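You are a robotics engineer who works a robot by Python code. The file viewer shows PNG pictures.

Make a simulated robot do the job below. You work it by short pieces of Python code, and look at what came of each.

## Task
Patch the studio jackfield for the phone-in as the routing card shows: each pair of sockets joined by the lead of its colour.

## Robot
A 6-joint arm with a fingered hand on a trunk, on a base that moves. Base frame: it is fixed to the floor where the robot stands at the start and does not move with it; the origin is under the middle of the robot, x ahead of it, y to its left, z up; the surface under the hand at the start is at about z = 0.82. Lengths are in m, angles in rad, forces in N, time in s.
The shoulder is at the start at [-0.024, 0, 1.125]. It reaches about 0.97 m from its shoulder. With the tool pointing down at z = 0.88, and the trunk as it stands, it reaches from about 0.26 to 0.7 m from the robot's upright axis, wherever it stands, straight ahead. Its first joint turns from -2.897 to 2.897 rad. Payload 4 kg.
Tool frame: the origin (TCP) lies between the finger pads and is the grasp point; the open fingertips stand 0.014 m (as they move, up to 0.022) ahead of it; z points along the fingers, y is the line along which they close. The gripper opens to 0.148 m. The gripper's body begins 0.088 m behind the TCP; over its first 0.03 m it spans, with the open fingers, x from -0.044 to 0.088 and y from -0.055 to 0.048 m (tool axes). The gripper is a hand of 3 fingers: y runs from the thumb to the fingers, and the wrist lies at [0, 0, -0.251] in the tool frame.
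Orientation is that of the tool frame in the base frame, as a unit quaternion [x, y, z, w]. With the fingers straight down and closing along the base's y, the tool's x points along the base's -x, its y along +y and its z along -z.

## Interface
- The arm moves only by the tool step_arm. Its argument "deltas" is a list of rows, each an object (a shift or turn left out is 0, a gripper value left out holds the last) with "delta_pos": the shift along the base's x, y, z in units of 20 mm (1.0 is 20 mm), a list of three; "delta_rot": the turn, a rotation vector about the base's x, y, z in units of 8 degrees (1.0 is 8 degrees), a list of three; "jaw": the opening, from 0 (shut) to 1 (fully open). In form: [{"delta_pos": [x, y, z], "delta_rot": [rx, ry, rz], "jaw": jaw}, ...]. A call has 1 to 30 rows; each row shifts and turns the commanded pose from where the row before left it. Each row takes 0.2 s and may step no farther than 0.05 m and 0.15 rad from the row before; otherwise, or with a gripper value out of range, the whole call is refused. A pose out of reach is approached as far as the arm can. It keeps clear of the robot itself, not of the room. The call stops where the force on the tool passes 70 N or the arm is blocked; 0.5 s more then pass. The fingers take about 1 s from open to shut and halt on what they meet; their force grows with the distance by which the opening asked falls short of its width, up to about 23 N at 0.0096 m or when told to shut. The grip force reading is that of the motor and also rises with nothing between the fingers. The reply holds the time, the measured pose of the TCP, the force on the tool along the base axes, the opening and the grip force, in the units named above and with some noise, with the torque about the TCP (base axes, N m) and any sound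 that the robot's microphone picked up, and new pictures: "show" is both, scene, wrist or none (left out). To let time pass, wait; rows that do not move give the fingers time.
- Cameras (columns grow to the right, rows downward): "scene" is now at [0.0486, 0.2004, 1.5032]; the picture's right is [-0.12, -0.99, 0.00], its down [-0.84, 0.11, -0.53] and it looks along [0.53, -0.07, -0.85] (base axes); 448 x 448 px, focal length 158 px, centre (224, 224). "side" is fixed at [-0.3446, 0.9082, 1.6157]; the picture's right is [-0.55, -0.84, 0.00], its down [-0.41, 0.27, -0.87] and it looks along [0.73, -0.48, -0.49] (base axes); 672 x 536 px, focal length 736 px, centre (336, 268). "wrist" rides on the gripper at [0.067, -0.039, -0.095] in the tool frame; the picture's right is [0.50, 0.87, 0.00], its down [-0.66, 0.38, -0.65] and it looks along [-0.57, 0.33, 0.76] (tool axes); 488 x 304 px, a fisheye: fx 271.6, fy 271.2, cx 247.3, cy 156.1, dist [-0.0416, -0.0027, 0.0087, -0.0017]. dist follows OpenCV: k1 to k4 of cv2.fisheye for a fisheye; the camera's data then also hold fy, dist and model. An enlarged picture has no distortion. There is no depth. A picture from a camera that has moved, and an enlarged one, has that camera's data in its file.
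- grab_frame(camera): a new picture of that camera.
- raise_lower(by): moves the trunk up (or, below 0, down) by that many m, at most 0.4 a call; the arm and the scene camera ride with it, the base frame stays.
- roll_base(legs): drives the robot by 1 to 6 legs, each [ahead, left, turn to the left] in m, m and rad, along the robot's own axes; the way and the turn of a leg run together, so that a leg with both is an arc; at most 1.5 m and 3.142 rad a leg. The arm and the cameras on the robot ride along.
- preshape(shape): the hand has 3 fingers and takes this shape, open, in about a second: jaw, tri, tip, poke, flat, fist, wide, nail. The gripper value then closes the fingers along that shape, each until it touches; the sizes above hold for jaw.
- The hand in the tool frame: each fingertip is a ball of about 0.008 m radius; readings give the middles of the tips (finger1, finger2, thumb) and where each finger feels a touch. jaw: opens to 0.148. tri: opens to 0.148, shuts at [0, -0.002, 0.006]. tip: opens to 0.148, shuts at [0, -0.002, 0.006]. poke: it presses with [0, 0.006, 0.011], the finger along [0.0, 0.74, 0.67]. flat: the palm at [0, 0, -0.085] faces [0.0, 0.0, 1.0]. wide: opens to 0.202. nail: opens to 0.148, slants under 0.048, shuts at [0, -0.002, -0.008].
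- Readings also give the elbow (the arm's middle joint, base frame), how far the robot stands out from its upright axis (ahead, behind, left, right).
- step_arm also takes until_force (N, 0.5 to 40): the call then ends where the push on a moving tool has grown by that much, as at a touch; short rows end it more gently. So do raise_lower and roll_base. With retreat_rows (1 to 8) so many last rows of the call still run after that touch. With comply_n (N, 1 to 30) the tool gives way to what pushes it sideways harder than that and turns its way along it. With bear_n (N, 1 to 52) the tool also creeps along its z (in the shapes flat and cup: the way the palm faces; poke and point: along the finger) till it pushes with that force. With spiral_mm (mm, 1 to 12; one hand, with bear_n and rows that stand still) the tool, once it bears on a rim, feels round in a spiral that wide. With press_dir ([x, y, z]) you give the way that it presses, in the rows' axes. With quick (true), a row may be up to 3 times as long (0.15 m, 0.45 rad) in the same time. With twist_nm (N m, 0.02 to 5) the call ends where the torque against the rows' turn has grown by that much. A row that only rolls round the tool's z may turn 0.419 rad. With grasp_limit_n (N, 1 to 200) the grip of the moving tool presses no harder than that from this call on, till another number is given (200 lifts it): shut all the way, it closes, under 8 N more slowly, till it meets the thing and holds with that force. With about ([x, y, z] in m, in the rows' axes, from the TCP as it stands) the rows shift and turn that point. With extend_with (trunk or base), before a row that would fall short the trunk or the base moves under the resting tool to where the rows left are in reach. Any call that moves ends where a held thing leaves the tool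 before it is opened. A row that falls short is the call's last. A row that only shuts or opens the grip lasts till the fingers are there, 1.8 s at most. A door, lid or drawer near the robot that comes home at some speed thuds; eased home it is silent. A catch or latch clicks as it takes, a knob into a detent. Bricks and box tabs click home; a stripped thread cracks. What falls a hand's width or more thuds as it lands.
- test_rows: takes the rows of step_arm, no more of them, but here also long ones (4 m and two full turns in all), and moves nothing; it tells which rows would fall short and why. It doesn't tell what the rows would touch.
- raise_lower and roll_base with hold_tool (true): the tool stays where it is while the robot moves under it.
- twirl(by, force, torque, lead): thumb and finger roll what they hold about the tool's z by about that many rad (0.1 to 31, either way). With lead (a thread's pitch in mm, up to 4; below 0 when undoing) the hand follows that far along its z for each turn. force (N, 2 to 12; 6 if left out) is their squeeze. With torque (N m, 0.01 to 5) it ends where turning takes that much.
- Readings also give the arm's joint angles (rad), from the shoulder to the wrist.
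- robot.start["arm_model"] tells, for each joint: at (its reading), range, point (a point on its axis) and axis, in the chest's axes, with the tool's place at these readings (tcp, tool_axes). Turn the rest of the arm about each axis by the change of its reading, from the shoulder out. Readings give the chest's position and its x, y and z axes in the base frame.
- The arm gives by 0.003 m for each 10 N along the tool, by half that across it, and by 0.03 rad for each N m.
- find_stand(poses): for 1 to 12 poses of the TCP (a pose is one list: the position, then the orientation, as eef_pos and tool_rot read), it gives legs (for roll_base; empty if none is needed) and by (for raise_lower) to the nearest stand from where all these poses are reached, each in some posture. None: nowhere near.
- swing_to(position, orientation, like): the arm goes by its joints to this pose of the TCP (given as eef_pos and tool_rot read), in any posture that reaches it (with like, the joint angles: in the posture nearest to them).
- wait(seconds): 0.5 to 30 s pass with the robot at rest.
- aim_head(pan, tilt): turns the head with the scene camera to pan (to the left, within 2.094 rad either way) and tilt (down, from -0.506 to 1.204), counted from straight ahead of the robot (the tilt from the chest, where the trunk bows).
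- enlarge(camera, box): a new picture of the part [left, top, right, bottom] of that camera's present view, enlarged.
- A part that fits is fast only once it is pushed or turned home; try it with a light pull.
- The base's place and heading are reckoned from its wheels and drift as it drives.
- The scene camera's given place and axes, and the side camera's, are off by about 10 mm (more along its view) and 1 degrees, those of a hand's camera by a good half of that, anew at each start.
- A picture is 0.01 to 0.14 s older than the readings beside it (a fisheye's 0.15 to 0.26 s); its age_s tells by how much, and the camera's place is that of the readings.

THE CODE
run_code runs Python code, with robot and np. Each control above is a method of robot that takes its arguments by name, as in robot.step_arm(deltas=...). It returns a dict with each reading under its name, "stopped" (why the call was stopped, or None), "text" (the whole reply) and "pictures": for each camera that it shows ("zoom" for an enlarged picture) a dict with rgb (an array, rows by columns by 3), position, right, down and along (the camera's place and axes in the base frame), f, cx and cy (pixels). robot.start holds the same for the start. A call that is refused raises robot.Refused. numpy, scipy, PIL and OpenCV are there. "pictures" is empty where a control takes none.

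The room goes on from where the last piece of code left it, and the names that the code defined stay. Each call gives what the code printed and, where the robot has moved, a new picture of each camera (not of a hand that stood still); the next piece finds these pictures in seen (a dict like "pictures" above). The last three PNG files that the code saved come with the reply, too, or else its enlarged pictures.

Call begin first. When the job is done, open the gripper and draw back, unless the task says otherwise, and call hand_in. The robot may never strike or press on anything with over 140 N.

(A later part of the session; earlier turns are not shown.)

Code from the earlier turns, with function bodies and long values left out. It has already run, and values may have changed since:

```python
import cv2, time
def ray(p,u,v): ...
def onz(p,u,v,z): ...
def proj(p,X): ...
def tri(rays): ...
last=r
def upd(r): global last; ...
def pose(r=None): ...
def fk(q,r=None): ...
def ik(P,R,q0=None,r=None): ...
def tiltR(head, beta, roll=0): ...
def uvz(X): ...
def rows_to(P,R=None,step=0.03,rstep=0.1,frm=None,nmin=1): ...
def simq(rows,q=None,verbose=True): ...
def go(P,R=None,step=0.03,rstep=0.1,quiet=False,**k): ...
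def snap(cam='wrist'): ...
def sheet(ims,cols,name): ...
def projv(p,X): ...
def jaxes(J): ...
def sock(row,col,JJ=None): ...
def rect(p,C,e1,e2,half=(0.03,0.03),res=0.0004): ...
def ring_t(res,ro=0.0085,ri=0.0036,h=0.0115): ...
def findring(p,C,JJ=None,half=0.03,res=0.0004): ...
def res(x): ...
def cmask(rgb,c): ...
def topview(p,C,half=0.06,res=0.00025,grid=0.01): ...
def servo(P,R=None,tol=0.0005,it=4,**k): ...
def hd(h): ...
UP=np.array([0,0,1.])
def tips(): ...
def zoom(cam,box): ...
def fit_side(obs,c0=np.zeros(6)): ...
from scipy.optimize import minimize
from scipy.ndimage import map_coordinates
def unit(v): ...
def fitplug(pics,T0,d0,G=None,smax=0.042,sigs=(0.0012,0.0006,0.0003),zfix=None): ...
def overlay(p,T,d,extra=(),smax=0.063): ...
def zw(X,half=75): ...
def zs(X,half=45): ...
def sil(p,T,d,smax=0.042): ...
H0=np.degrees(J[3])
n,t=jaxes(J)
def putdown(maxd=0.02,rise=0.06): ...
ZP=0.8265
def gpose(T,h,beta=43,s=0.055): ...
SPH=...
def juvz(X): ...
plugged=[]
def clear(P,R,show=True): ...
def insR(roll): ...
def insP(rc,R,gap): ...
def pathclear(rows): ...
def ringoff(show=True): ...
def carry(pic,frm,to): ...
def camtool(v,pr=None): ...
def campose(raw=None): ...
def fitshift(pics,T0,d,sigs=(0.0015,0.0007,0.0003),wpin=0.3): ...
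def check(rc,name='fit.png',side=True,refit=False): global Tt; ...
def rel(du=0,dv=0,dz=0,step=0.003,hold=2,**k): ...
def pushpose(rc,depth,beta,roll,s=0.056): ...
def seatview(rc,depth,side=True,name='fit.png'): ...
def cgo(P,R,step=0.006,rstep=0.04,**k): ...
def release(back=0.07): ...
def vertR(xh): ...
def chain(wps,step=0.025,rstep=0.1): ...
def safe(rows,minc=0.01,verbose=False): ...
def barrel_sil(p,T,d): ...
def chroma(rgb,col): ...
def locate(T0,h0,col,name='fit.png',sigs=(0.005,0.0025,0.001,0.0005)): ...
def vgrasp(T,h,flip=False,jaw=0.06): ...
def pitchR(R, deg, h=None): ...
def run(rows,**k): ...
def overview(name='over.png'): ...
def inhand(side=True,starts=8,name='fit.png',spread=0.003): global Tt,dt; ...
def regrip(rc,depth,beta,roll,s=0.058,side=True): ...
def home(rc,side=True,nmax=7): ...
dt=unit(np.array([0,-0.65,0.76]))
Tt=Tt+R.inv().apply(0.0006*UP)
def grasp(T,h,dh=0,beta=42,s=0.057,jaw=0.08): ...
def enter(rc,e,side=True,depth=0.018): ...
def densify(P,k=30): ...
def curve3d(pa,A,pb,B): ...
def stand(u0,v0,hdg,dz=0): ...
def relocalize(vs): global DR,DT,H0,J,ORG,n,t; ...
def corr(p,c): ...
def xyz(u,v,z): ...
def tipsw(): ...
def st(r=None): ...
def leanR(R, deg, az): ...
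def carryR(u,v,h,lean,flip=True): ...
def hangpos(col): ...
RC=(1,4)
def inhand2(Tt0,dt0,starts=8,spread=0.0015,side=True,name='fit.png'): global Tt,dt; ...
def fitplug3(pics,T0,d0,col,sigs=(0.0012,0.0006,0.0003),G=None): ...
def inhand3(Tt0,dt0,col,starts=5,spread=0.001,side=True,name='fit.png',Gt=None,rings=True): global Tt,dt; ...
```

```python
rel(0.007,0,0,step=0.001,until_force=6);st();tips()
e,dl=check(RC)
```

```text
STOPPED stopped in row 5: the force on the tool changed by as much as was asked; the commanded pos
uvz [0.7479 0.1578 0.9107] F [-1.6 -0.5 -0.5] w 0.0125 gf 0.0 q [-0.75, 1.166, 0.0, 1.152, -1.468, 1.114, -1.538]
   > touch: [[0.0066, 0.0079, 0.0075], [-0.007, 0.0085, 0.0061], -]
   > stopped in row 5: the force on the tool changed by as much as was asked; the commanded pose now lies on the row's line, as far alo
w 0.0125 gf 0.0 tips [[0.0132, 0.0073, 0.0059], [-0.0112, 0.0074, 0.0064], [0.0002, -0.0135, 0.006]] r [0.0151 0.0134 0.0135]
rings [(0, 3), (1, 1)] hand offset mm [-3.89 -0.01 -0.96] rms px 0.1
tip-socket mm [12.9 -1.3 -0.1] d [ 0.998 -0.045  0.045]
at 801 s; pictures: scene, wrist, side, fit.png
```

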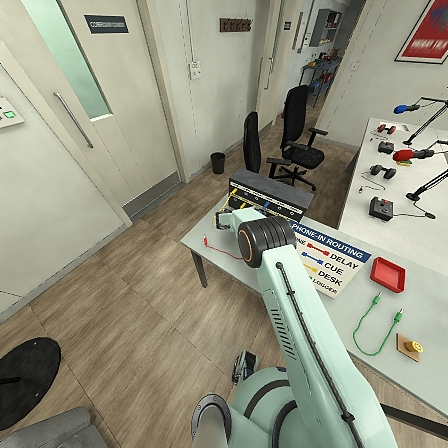

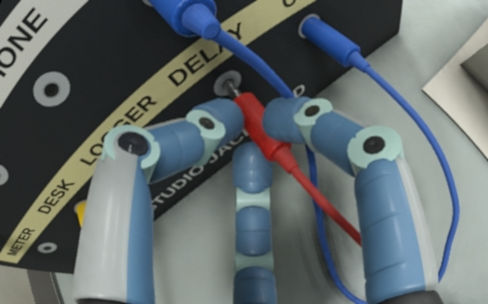

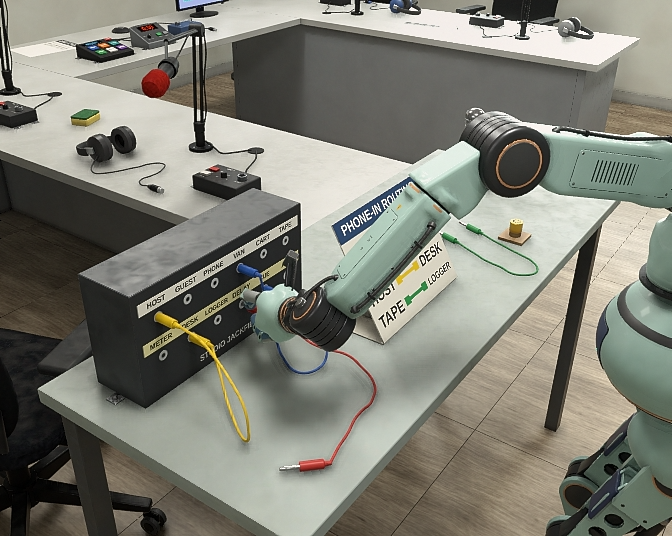

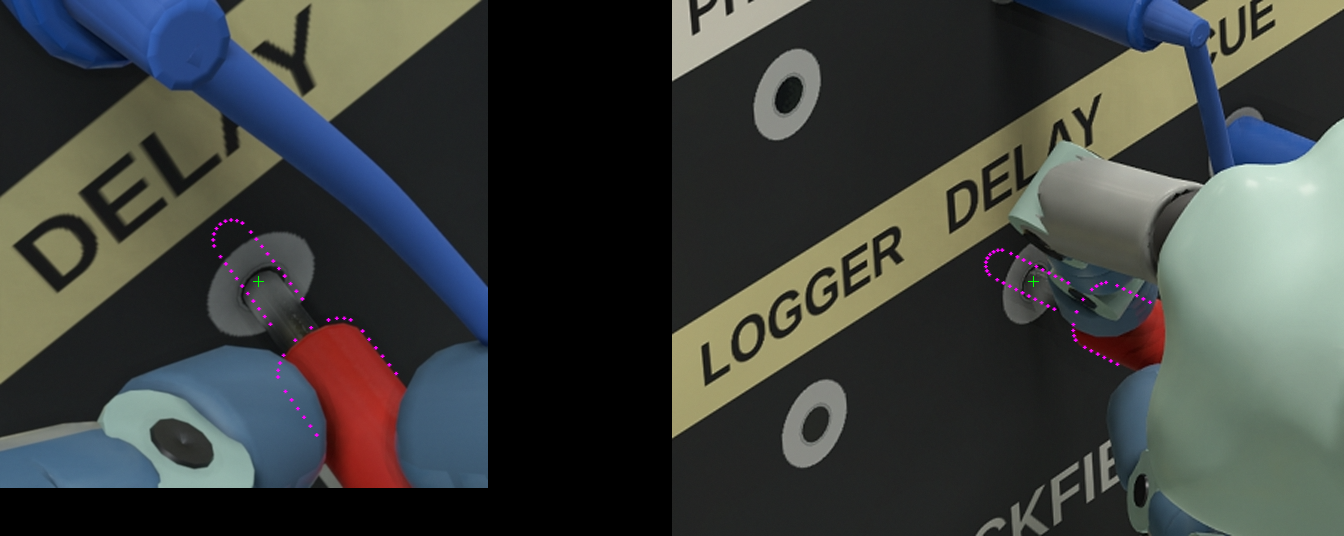

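```python
def regrip_a(rc,depth,beta,roll,s=0.058,jaw=0.22,side=True):
    upd(robot.step_arm(deltas=[{'jaw':jaw},{},{},{}]))
    dl=ringoff()
    P,R=pushpose(rc,depth,beta,roll,s);P=P-0.0003*UP;clear(P,R)
    cgo(P-dl,R,until_force=5)
    dl=ringoff();p,_=campose();E=uvz(p+dl-P);print('err',E*1000)
    if np.linalg.norm(E)>0.001: rel(*(-0.8*E))
    st();return seatview(rc,depth,side=side)
def regrip_b(rc,depth,side=True):
    upd(robot.step_arm(deltas=[{'jaw':0.17},{},{}]))
    upd(robot.step_arm(deltas=[{'jaw':0.05},{},{},{}]));st();tips()
    return seatview(rc,depth,side=side)
ROLL=-38
regrip_a(RC,0.012,32,ROLL)
```

```text
rings [(0, 3), (1, 1)] hand offset mm [-2.53 -0.19  0.04] rms px 0.05
{'table': (0.042, 'f2k'), 'card': (0.08, 'f1k'), 'box': (0.032, 'tht'), (1, 5): (0.026, 'f1d'), (1, 2): (0.07, 'palm'), (0, 1): (0.117, 'palm'), (0, 4): (0.026, 'thk')}
rings [(0, 3), (1, 1)] hand offset mm [-3.95 -0.05 -0.56] rms px 0.08
err [-0.2964  0.2487  0.2164]
uvz [0.7473 0.1481 0.9012] F [-0.3  0.5  0.7] w 0.0333 gf 0.1 q [-0.738, 1.148, 0.0, 1.25, -1.581, 1.08, -1.497]
rings [(0, 3), (1, 1)] hand offset mm [-3.93  0.02 -0.57] rms px 0.07
at 805 s; pictures: scene, wrist, side, fit.png
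```

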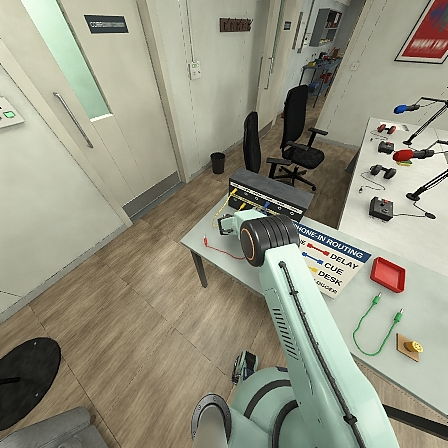

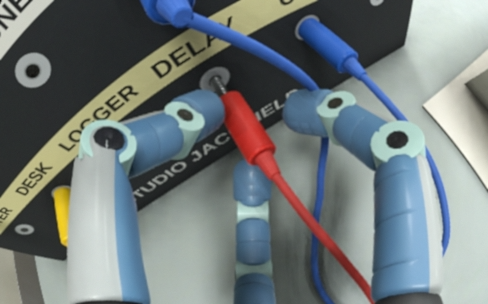

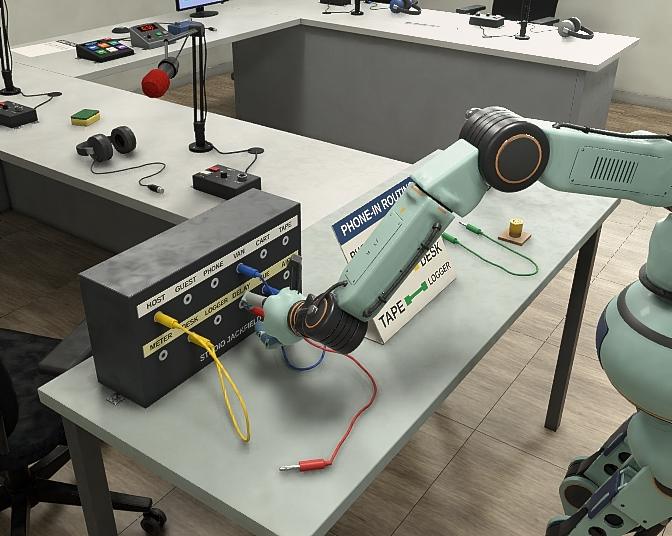

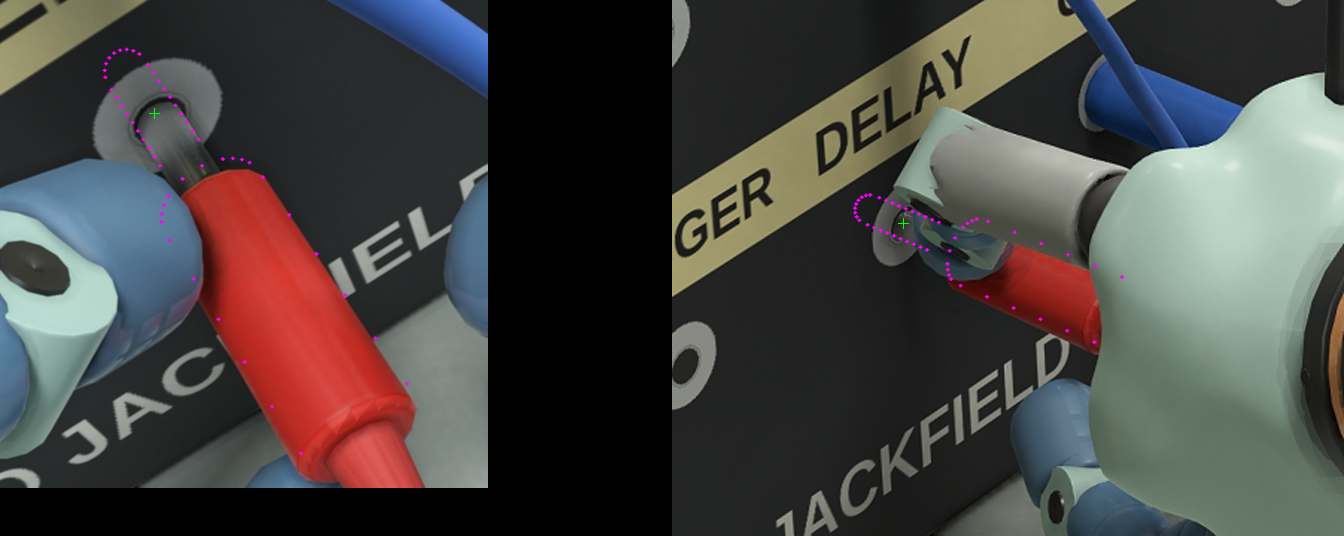

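```python
regrip_b(RC,0.011)
if last['grip_force']>5: print(home(RC,nmax=9))
```

```text
uvz [0.7493 0.149  0.9011] F [0.8 1.4 1.4] w 0.0137 gf 13.5 q [-0.738, 1.148, 0.0, 1.25, -1.585, 1.08, -1.494]
   > touch: [[0.0061, 0.0058, 0.0038], [-0.0083, 0.0065, 0.0053], [0.0, -0.0104, 0.0084]]
w 0.0137 gf 13.5 tips [[0.0118, 0.0069, 0.0052], [-0.0118, 0.0063, 0.005], [0.0001, -0.0144, 0.0062]] r [0.0137 0.0134 0.0144]
rings [(0, 3), (1, 1)] hand offset mm [-3.31  0.06  1.09] rms px 0.09
uvz [0.7487 0.1492 0.902 ] F [-2.4  1.6  2. ] w 0.0129 gf 13.6 q [-0.738, 1.152, 0.0, 1.243, -1.581, 1.079, -1.501]
   > touch: [[0.0067, 0.0056, 0.0045], [-0.0071, 0.0053, 0.005], [-0.0003, -0.0082, 0.008]]
uvz [0.7522 0.1512 0.9004] F [-5.2  1.4  2.4] w 0.0128 gf 13.4 q [-0.733, 1.157, 0.0, 1.229, -1.58, 1.077, -1.511]
   > touch: [[0.0071, 0.0056, 0.0038], [-0.0063, 0.0054, 0.0063], [0.0015, -0.0085, 0.008]]
uvz [0.7553 0.1501 0.9019] F [-6.2  2.1  3.4] w 0.0128 gf 12.9 q [-0.73, 1.161, 0.0, 1.218, -1.58, 1.073, -1.518]
   > touch: [[0.0069, 0.0054, 0.0041], [-0.0066, 0.005, 0.0052], [0.0008, -0.0086, 0.0085]]
uvz [0.7571 0.1509 0.9025] F [-10.8   1.6   5. ] w 0.013 gf 13.5 q [-0.728, 1.168, 0.0, 1.203, -1.574, 1.073, -1.531]
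   > touch: [[0.0066, 0.0072, 0.0049], [-0.0064, 0.0065, 0.0048], [0.0013, -0.0065, 0.0084]]
uvz [0.7622 0.1516 0.9033] F [-12.3   2.7   4.6] w 0.0133 gf 13.4 q [-0.724, 1.169, 0.0, 1.192, -1.573, 1.07, -1.539]
   > touch: [[0.0073, 0.0064, 0.0045], [-0.0054, 0.007, 0.0059], [0.0006, -0.006, 0.007]]
uvz [0.7653 0.1516 0.9027] F [-17.2   3.1   6.7] w 0.0134 gf 15.4 q [-0.719, 1.176, 0.0, 1.175, -1.569, 1.066, -1.552]
   > touch: [[0.0078, 0.008, 0.0039], [-0.0065, 0.0069, 0.0053], [0.001, -0.0046, 0.0062]]
uvz [0.7661 0.1518 0.9034] F [-12.8   3.4   6.2] w 0.0133 gf 14.7 q [-0.716, 1.18, 0.0, 1.164, -1.569, 1.063, -1.559]
   > touch: [[0.0082, 0.0083, 0.0042], [-0.0065, 0.0049, 0.0046], [0.0012, -0.005, 0.0047]]
uvz [0.7725 0.1511 0.9039] F [-12.1   1.9   7.2] w 0.0133 gf 15.0 q [-0.712, 1.189, 0.0, 1.143, -1.564, 1.061, -1.574]
   > touch: [[0.0068, 0.0079, 0.0056], [-0.0057, 0.0061, 0.0056], [0.0008, -0.0052, 0.0058]]
uvz [0.7742 0.1521 0.903 ] F [-16.3   2.3   7.2] w 0.0133 gf 14.7 q [-0.709, 1.194, 0.0, 1.133, -1.562, 1.059, -1.583]
   > touch: [[0.0082, 0.0076, 0.0047], [-0.0061, 0.0064, 0.005], [0.0003, -0.0034, 0.0067]]
   > heard: snap
after snap [-19.4   3.    9.3]
pull [2.8 4.5 4.8] after 8
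uvz [0.7741 0.1516 0.9042] F [-4.2  3.4  7.8] w 0.0132 gf 14.1 q [-0.709, 1.189, 0.0, 1.145, -1.573, 1.059, -1.567]
   > touch: [[0.0084, 0.0069, 0.0044], [-0.0059, 0.0046, 0.0047], [0.0008, -0.0051, 0.006]]
rings [(0, 3), (1, 1), (1, 6)] hand offset mm [-1.9   1.74 -0.89] rms px 0.84
True
at 833 s; pictures: scene, wrist, side, fit.png
```

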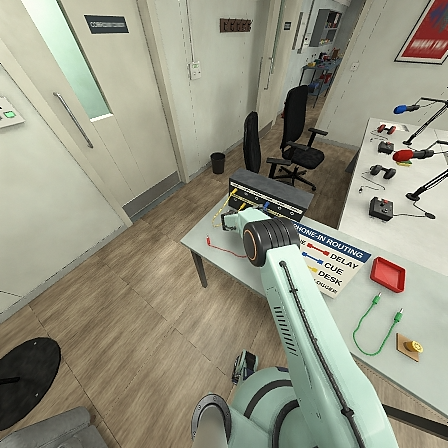

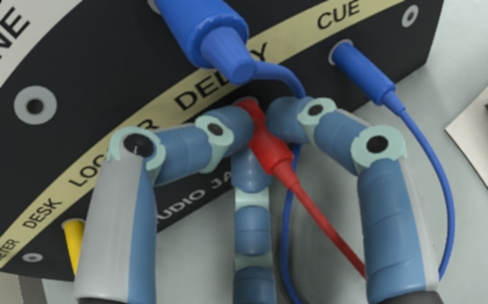

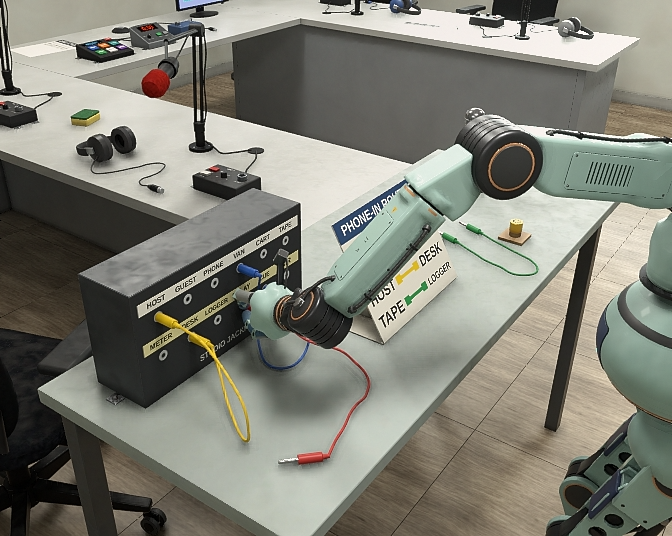

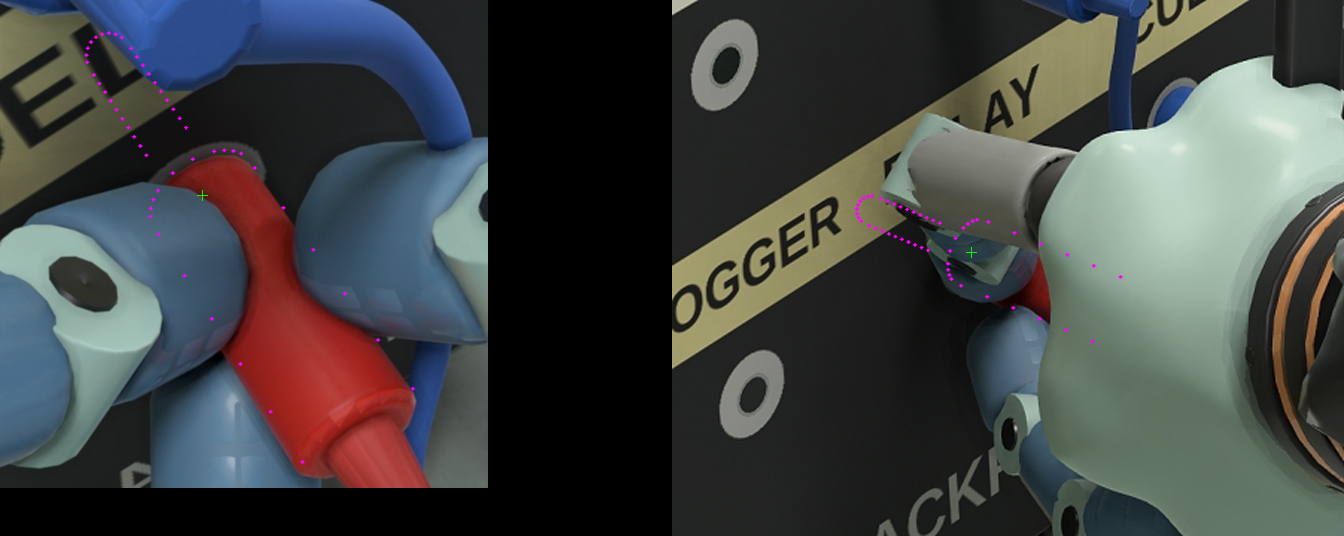

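```python
upd(robot.step_arm(deltas=[{'jaw':0.16},{},{}]));rel(-0.006,hold=0)
release();plugged.append(RC);seatview(RC,0.030);overview()
```

```text
uvz [0.7662 0.1503 0.9019] F [-0.   0.1  0.1] w 0.0422 gf 0.1 q [-0.719, 1.183, 0.0, 1.164, -1.56, 1.072, -1.562]
uvz [0.7239 0.1852 0.9455] F [-0.7  0.9  0.3] w 0.0399 gf 0.1 q [-0.81, 1.096, 0.0, 1.216, -1.484, 1.138, -1.595]
rings [(0, 2), (0, 3)] hand offset mm [-2.73  0.7   0.35] rms px 0.05
at 842 s; pictures: scene, wrist, side, fit.png, over.png
```

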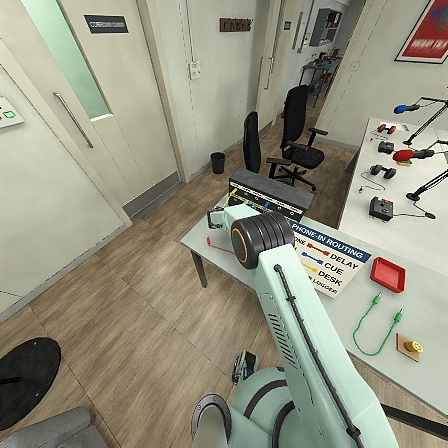

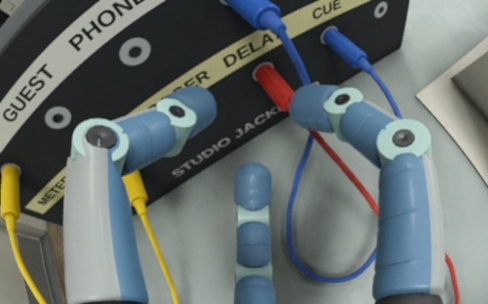

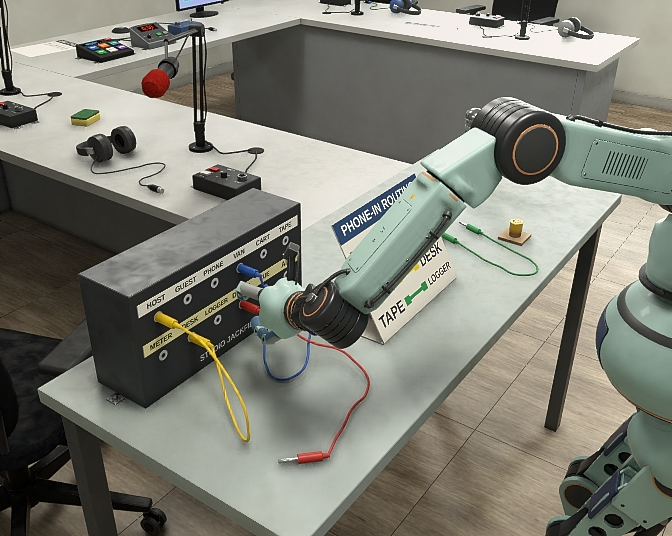

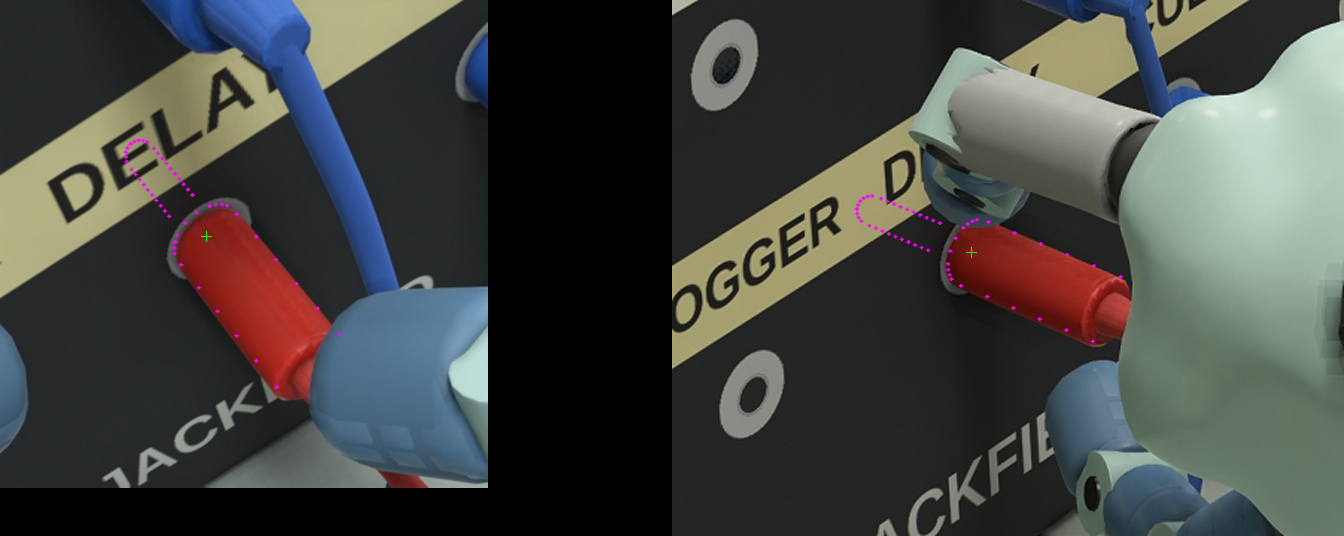

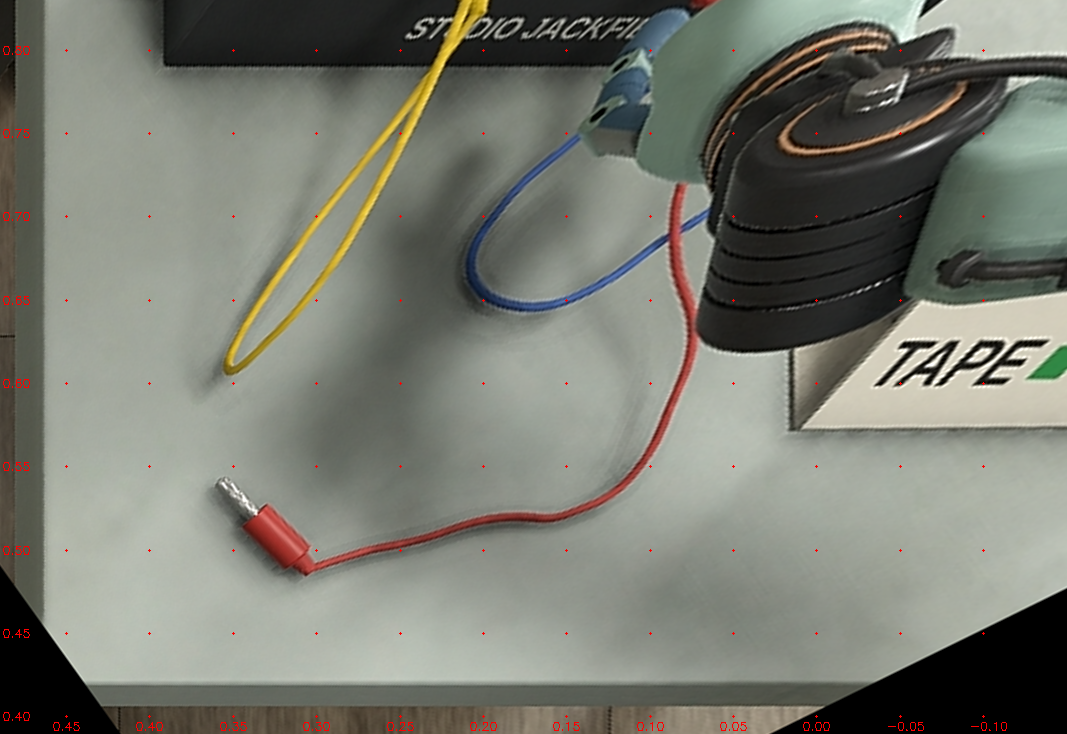

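```python
Tt=np.array([0.0,-0.028,0.054]);dt=unit(np.array([0,-0.61,0.79]))
def mins(o): return {k:v for k,v in o.items() if v[0]<0.03}
keep=list(plugged)
for extra in ([],[(0,3)]):
    plugged[:]=keep+extra;print('LOGGER with',extra)
    for roll in (20,0,-15,-30,-40,-50,-60):
        R=insR(roll);print(roll,mins(clear(insP((1,3),R,-0.015),R,False)),mins(clear(*pushpose((1,3),0.036,32,roll,0.058),False)))
plugged[:]=keep+[(1,3)];print('PHONE')
for roll in (15,0,-15,-30):
    R=insR(roll);print(roll,mins(clear(insP((0,3),R,-0.015),R,False)),mins(clear(*pushpose((0,3),0.036,32,roll,0.058),False)))
plugged[:]=keep
print(SPH)
```

```text
LOGGER with []
20 {'box': (0.025, 'thd'), (1, 2): (0.026, 'f2d'), (0, 4): (0.017, 'thk'), (1, 4): (0.014, 'f1k')} {'box': (0.008, 'tht'), (1, 2): (0.013, 'f2k'), (0, 4): (0.013, 'palm'), (1, 4): (0.005, 'f1k')}
0 {'box': (0.025, 'thd'), (1, 2): (0.019, 'f2k'), (0, 4): (0.015, 'cam'), (1, 4): (0.019, 'f1k')} {'box': (0.008, 'tht'), (1, 2): (0.003, 'f2k'), (0, 4): (-0.001, 'cam'), (1, 4): (0.003, 'f1k')}
-15 {'box': (0.025, 'thd'), (1, 2): (0.014, 'f2k'), (1, 4): (0.024, 'f1d')} {'box': (0.008, 'tht'), (1, 2): (0.004, 'f2k'), (0, 4): (0.013, 'cam'), (1, 4): (0.01, 'f1k')}
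-30 {'box': (0.025, 'thd'), (1, 2): (0.014, 'f2k')} {'box': (0.008, 'tht'), (1, 2): (0.011, 'f2k'), (1, 4): (0.02, 'f1k')}
-40 {'box': (0.025, 'thd'), (1, 2): (0.018, 'f2k')} {'box': (0.008, 'tht'), (1, 2): (0.017, 'palm'), (1, 4): (0.026, 'f1d')}
-50 {'box': (0.025, 'thd'), (1, 2): (0.023, 'thd')} {'box': (0.008, 'tht'), (1, 2): (0.011, 'palm')}
-60 {'box': (0.025, 'thd'), (1, 2): (0.016, 'thd')} {'box': (0.008, 'tht'), (1, 2): (0.005, 'palm')}
LOGGER with [(0, 3)]
20 {'box': (0.025, 'thd'), (1, 2): (0.026, 'f2d'), (0, 4): (0.017, 'thk'), (1, 4): (0.014, 'f1k'), (0, 3): (0.005, 'thk')} {'box': (0.008, 'tht'), (1, 2): (0.013, 'f2k'), (0, 4): (0.013, 'palm'), (1, 4): (0.005, 'f1k'), (0, 3): (0.002, 'palm')}
0 {'box': (0.025, 'thd'), (1, 2): (0.019, 'f2k'), (0, 4): (0.015, 'cam'), (1, 4): (0.019, 'f1k'), (0, 3): (-0.019, 'thk')} {'box': (0.008, 'tht'), (1, 2): (0.003, 'f2k'), (0, 4): (-0.001, 'cam'), (1, 4): (0.003, 'f1k'), (0, 3): (-0.015, 'thk')}
-15 {'box': (0.025, 'thd'), (1, 2): (0.014, 'f2k'), (1, 4): (0.024, 'f1d'), (0, 3): (-0.001, 'thk')} {'box': (0.008, 'tht'), (1, 2): (0.004, 'f2k'), (0, 4): (0.013, 'cam'), (1, 4): (0.01, 'f1k'), (0, 3): (-0.001, 'thk')}
-30 {'box': (0.025, 'thd'), (1, 2): (0.014, 'f2k'), (0, 3): (0.018, 'thk')} {'box': (0.008, 'tht'), (1, 2): (0.011, 'f2k'), (1, 4): (0.02, 'f1k'), (0, 3): (0.007, 'palm')}
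-40 {'box': (0.025, 'thd'), (1, 2): (0.018, 'f2k'), (0, 3): (0.027, 'palm')} {'box': (0.008, 'tht'), (1, 2): (0.017, 'palm'), (1, 4): (0.026, 'f1d'), (0, 3): (0.014, 'palm')}
-50 {'box': (0.025, 'thd'), (1, 2): (0.023, 'thd'), (0, 3): (0.024, 'f1k')} {'box': (0.008, 'tht'), (1, 2): (0.011, 'palm'), (0, 3): (0.021, 'cam')}
-60 {'box': (0.025, 'thd'), (1, 2): (0.016, 'thd'), (0, 3): (0.021, 'f1k')} {'box': (0.008, 'tht'), (1, 2): (0.005, 'palm'), (0, 3): (0.02, 'f1k')}
PHONE
15 {'box': (0.025, 'thd'), (0, 4): (0.014, 'f1k')} {'box': (0.008, 'tht'), (0, 4): (0.004, 'f1k')}
0 {'box': (0.025, 'thd'), (0, 4): (0.019, 'f1k')} {'box': (0.008, 'tht'), (0, 4): (0.003, 'f1k')}
-15 {'box': (0.025, 'thd'), (0, 4): (0.024, 'f1d')} {'box': (0.008, 'tht'), (0, 4): (0.01, 'f1k')}
-30 {'box': (0.025, 'thd')} {'box': (0.008, 'tht'), (0, 4): (0.02, 'f1k')}
[('cam', array([ 0.072, -0.042, -0.1  ]), 0.024), ('palm', array([ 0.  ,  0.  , -0.11]), 0.052), ('w1', array([ 0.  ,  0.  , -0.15]), 0.042), ('w2', array([ 0.  ,  0.  , -0.19]), 0.045), ('wrist', array([ 0.   ,  0.   , -0.251]), 0.06), ('f1k', array([ 0.0433,  0.025 , -0.043 ]), 0.014), ('f1d', array([ 0.026,  0.015, -0.013]), 0.012), ('f1b', array([ 0.0329,  0.019 , -0.088 ]), 0.013), ('f1t', array([0.0104, 0.006 , 0.003 ]), 0.009), ('f2k', array([-0.0433,  0.025 , -0.043 ]), 0.014), ('f2d', array([-0.026,  0.015, -0.013]), 0.012), ('f2b', array([-0.0329,  0.019 , -0.088 ]), 0.013), ('f2t', array([-0.0104,  0.006 ,  0.003 ]), 0.009), ('thk', array([ 0.   , -0.05 , -0.043]), 0.014), ('thd', array([ 0.   , -0.03 , -0.013]), 0.012), ('thb', array([ 0.   , -0.038, -0.088]), 0.013), ('tht', array([ 0.   , -0.012,  0.003]), 0.009)]
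at 842 s; pictures: none, as the robot has not moved
```

```python
T=xyz(0.543,0.355,ZP);h=H0+43
Pg,Rg=gpose(T,h,beta=43,s=0.056)
p,R0=pose()
rows=chain([(xyz(0.64,0.20,1.0),R0),(Pg+0.11*UP,Rg),(Pg+0.028*UP,Rg)],step=0.015,rstep=0.09)
if safe(rows):
    run(rows);st();upd(robot.wait(seconds=0.5));T,h=locate(T,h,'red')
```

```text
path clearance {'table': (0.031, 'f1t'), 'card': (0.118, 'f1k'), 'box': (0.065, 'tht'), (1, 5): (0.092, 'f1d'), (1, 2): (0.068, 'f2d'), (0, 1): (0.098, 'thk'), (0, 4): (0.023, 'f1d'), (1, 4): (0.049, 'f2t')}
ik err 0.0 min|q5| 0.42 end q [-0.95  0.89  0.    1.82 -2.52  0.52 -0.38]
uvz [0.5021 0.3163 0.8648] F [0.7 0.1 0.6] w 0.0399 gf 0.2 q [-0.949, 0.894, 0.0, 1.831, -2.538, 0.527, -0.363]
plug tip uvz [0.5462 0.3517 0.8265] rel heading 44.8 cost -0.64
at 848 s; pictures: scene, wrist, side, fit.png
```

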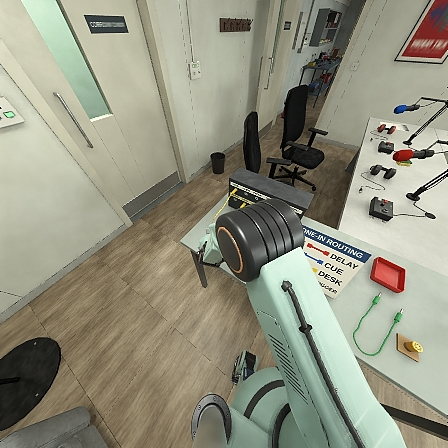

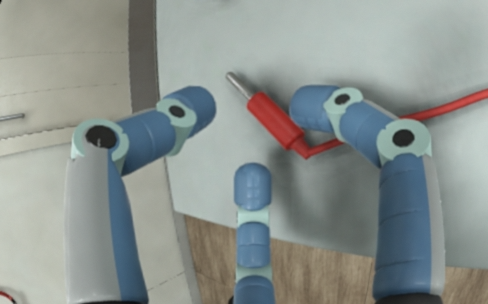

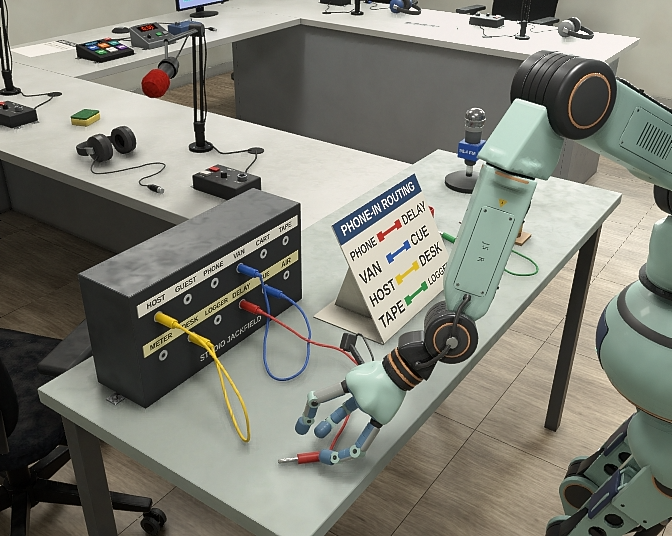

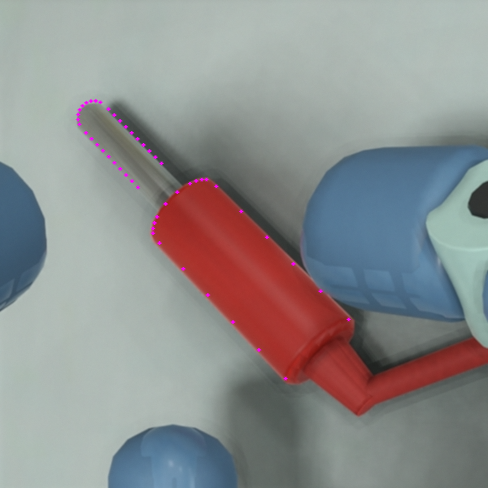

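```python
ok=grasp(T,h)
if ok: inhand3([0,-0.029,0.054],[0,-0.63,0.77],'red',rings=False,side=False,Gt=[0,0.0065,0.006])
```

```text
lateral err mm [-1.5445 -2.3553  0.    ]
STOPPED stopped in row 8: the force on the tool changed by as much as was asked; the commanded pos
[0.8296 0.8289 0.8569]
uvz [0.5053 0.3198 0.8386] F [0.  0.2 1.6] w 0.0176 gf 0.1 q [-0.932, 0.967, 0.0, 1.791, -2.646, 0.553, -0.288]
   > touch: [[0.0155, 0.0128, 0.0109], [-0.013, 0.0116, 0.0108], -]
w 0.0176 gf 0.1 tips [[0.0148, 0.0066, 0.006], [-0.0142, 0.0091, 0.0055], [0.0002, -0.0167, 0.0063]] r [0.0162 0.0169 0.0167]
uvz [0.5059 0.3208 0.8375] F [-0.  -0.   0.9] w 0.0161 gf 10.2 q [-0.932, 0.969, 0.0, 1.791, -2.648, 0.553, -0.288]
   > touch: [[0.0077, 0.0052, 0.0042], [-0.0074, 0.0045, 0.0038], [-0.0005, -0.0041, 0.0059]]
w 0.0161 gf 10.2 tips [[0.0134, 0.0041, 0.0037], [-0.0123, 0.0043, 0.0037], [0.0, -0.0087, 0.002]] r [0.014  0.013  0.0087]
uvz [0.5048 0.3215 0.853 ] F [ 0.1 -0.1 -0.4] w 0.0161 gf 10.6 q [-0.937, 0.93, 0.0, 1.808, -2.623, 0.534, -0.311]
   > touch: [[0.0074, 0.0041, 0.004], [-0.0073, 0.0048, 0.0056], [0.0005, -0.0046, 0.0076]]
w 0.0161 gf 10.6 tips [[0.0137, 0.0047, 0.0039], [-0.0133, 0.0045, 0.0054], [-0.0003, -0.0097, 0.0034]] r [0.0145 0.014  0.0097]
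[-0.0003 -0.031   0.0542] [-0.0324 -0.6048  0.7957] -0.867
[-0.0002 -0.031   0.0539] [-0.0325 -0.6047  0.7958] -0.866
[-0.0003 -0.031   0.0542] [-0.0323 -0.6052  0.7954] -0.866
[-0.0002 -0.031   0.054 ] [-0.0326 -0.6056  0.7951] -0.867
[-0.0002 -0.031   0.0539] [-0.0323 -0.6047  0.7958] -0.867
tip tool [-0.0002 -0.031   0.054 ] d tool [-0.0326 -0.6056  0.7951] | d uvz [ 0.683   0.7253 -0.0865] cost -0.87 tip-sock [-246.0314  216.3444  -58.7037]
at 860 s; pictures: scene, wrist, side, fit.png
```

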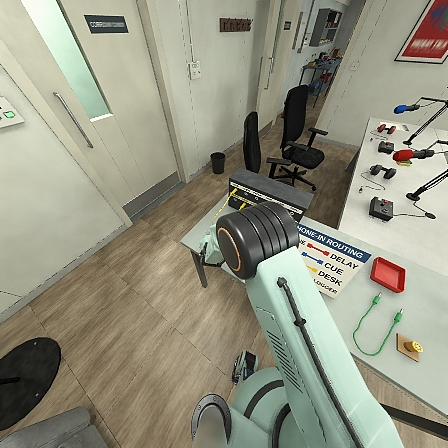

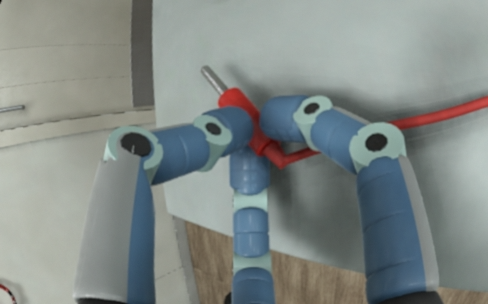

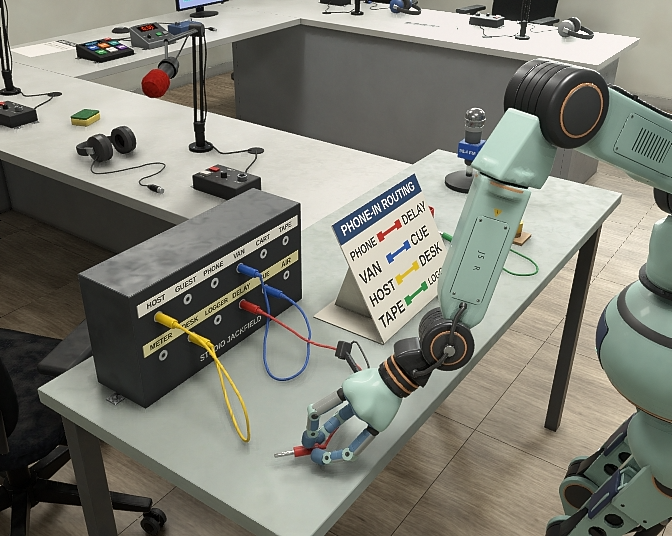

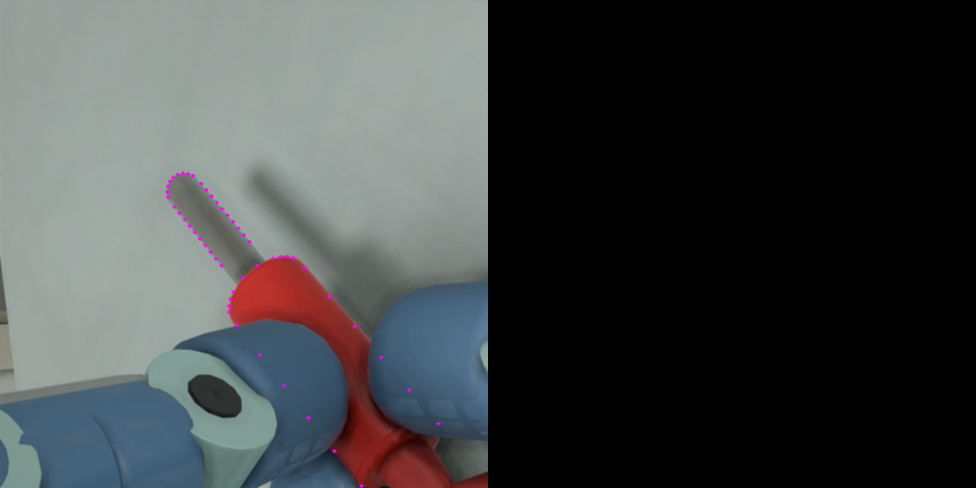

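```python
RC=(0,3);ROLL=-20;R=insR(ROLL)
p,R0=pose()
Rm=tiltR(H0+12,40,-8)
rows=chain([(p+0.03*UP,R0),(xyz(0.54,0.245,0.95),Rm),(insP(RC,R,0.12),R),(insP(RC,R,0.045),R)],step=0.009,rstep=0.06)
if safe(rows):
    run(rows);st();tips();upd(robot.wait(seconds=0.5));e,d=inhand3(Tt,dt,'red')
```

```text
path clearance {'table': (0.025, 'f1t'), 'card': (0.146, 'f1k'), 'box': (0.087, 'thd'), (1, 5): (0.133, 'f1d'), (1, 2): (0.08, 'f2d'), (0, 1): (0.099, 'f2d'), (0, 4): (0.056, 'f1t'), (1, 4): (0.091, 'f1t')}
ik err 0.0 min|q5| 0.5 end q [-0.85  0.94  0.    1.31 -1.33  1.02 -1.43]
uvz [0.6885 0.2156 0.9805] F [ 0.   0.3 -0.2] w 0.016 gf 10.2 q [-0.853, 0.948, 0.0, 1.302, -1.328, 1.025, -1.429]
   > touch: [[0.0064, 0.0051, 0.0037], [-0.0069, 0.0046, 0.0052], [-0.0002, -0.0028, 0.0065]]
w 0.016 gf 10.2 tips [[0.0127, 0.0042, 0.004], [-0.0134, 0.0046, 0.0053], [-0.0005, -0.0081, 0.0025]] r [0.0134 0.0142 0.0081]
rings [(0, 2), (0, 3)] hand offset mm [-1.22  0.02  0.24] rms px 0.09
[ 0.0017 -0.0318  0.0566] [ 0.0443 -0.6705  0.7406] -1.284
[ 0.0009 -0.0306  0.0573] [ 0.0181 -0.6358  0.7716] -1.367
[ 0.0022 -0.0324  0.0562] [ 0.0562 -0.6872  0.7243] -1.322
[ 0.0019 -0.0322  0.0562] [ 0.0482 -0.6828  0.729 ] -1.295
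[ 0.0003 -0.0299  0.0578] [-0.0004 -0.614   0.7893] -1.423
tip tool [ 0.0003 -0.0299  0.0578] d tool [-0.0004 -0.614   0.7893] | d uvz [ 0.9993 -0.0286  0.0245] cost -1.42 tip-sock [-45.0885  -1.5732  -1.0126]
at 869 s; pictures: scene, wrist, side, fit.png
```

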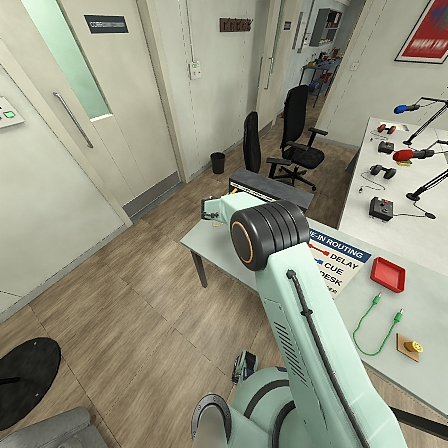

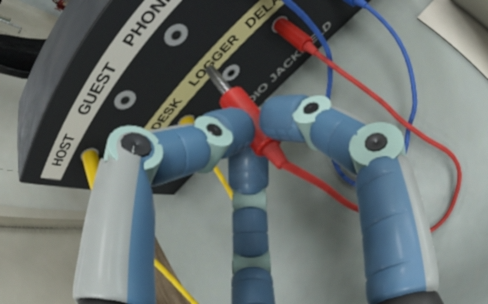

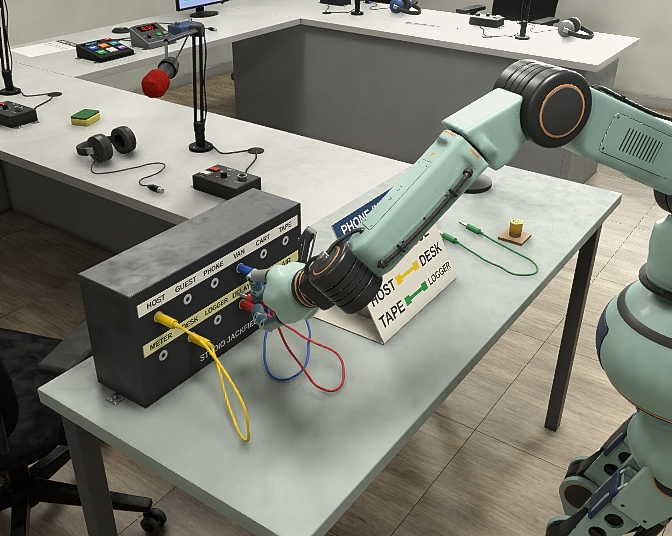

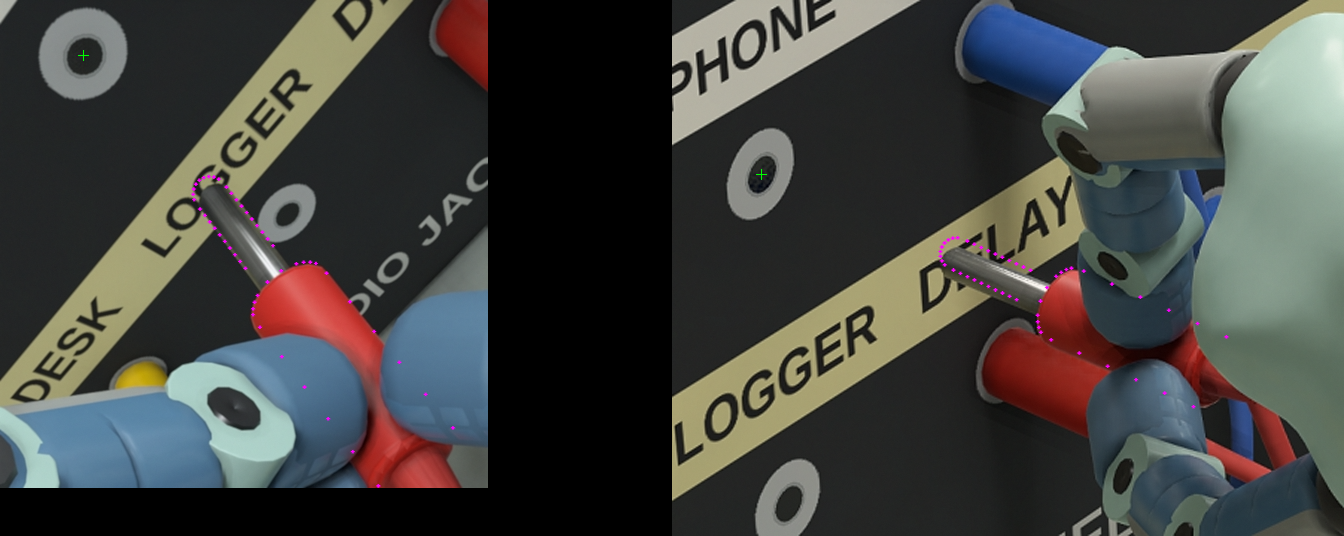

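```python
cgo(insP(RC,R,0.015)+0.0015*t+0.002*UP,R,step=0.005,until_force=4);st();upd(robot.wait(seconds=0.5))
e,d=inhand3([0.0,-0.029,0.0575],[-0.02,-0.58,0.81],'red')
```

```text
uvz [0.7151 0.2168 0.9849] F [-0.1 -0.2 -0.2] w 0.0158 gf 9.4 q [-0.819, 0.983, 0.0, 1.21, -1.312, 1.012, -1.503]
   > touch: [[0.0065, 0.0043, 0.0049], [-0.0074, 0.0039, 0.0053], [0.0, -0.0024, 0.0064]]
rings [(0, 3)] hand offset mm [-1.32  1.04 -1.24] rms px 0.01
[ 0.0001 -0.0279  0.0567] [-0.0111 -0.5616  0.8273] -1.409
[ 0.0001 -0.0279  0.0567] [-0.0112 -0.5617  0.8273] -1.409
[ 0.0001 -0.0279  0.0567] [-0.0114 -0.5606  0.828 ] -1.409
[ 0.0001 -0.0279  0.0566] [-0.0115 -0.5614  0.8275] -1.411
[ 0.0001 -0.0279  0.0567] [-0.0111 -0.5619  0.8271] -1.409
tip tool [ 0.0001 -0.0279  0.0566] d tool [-0.0115 -0.5614  0.8275] | d uvz [ 0.9982 -0.0395 -0.0447] cost -1.41 tip-sock [-17.0749   0.5995  -1.6062]
at 872 s; pictures: scene, wrist, side, fit.png
```

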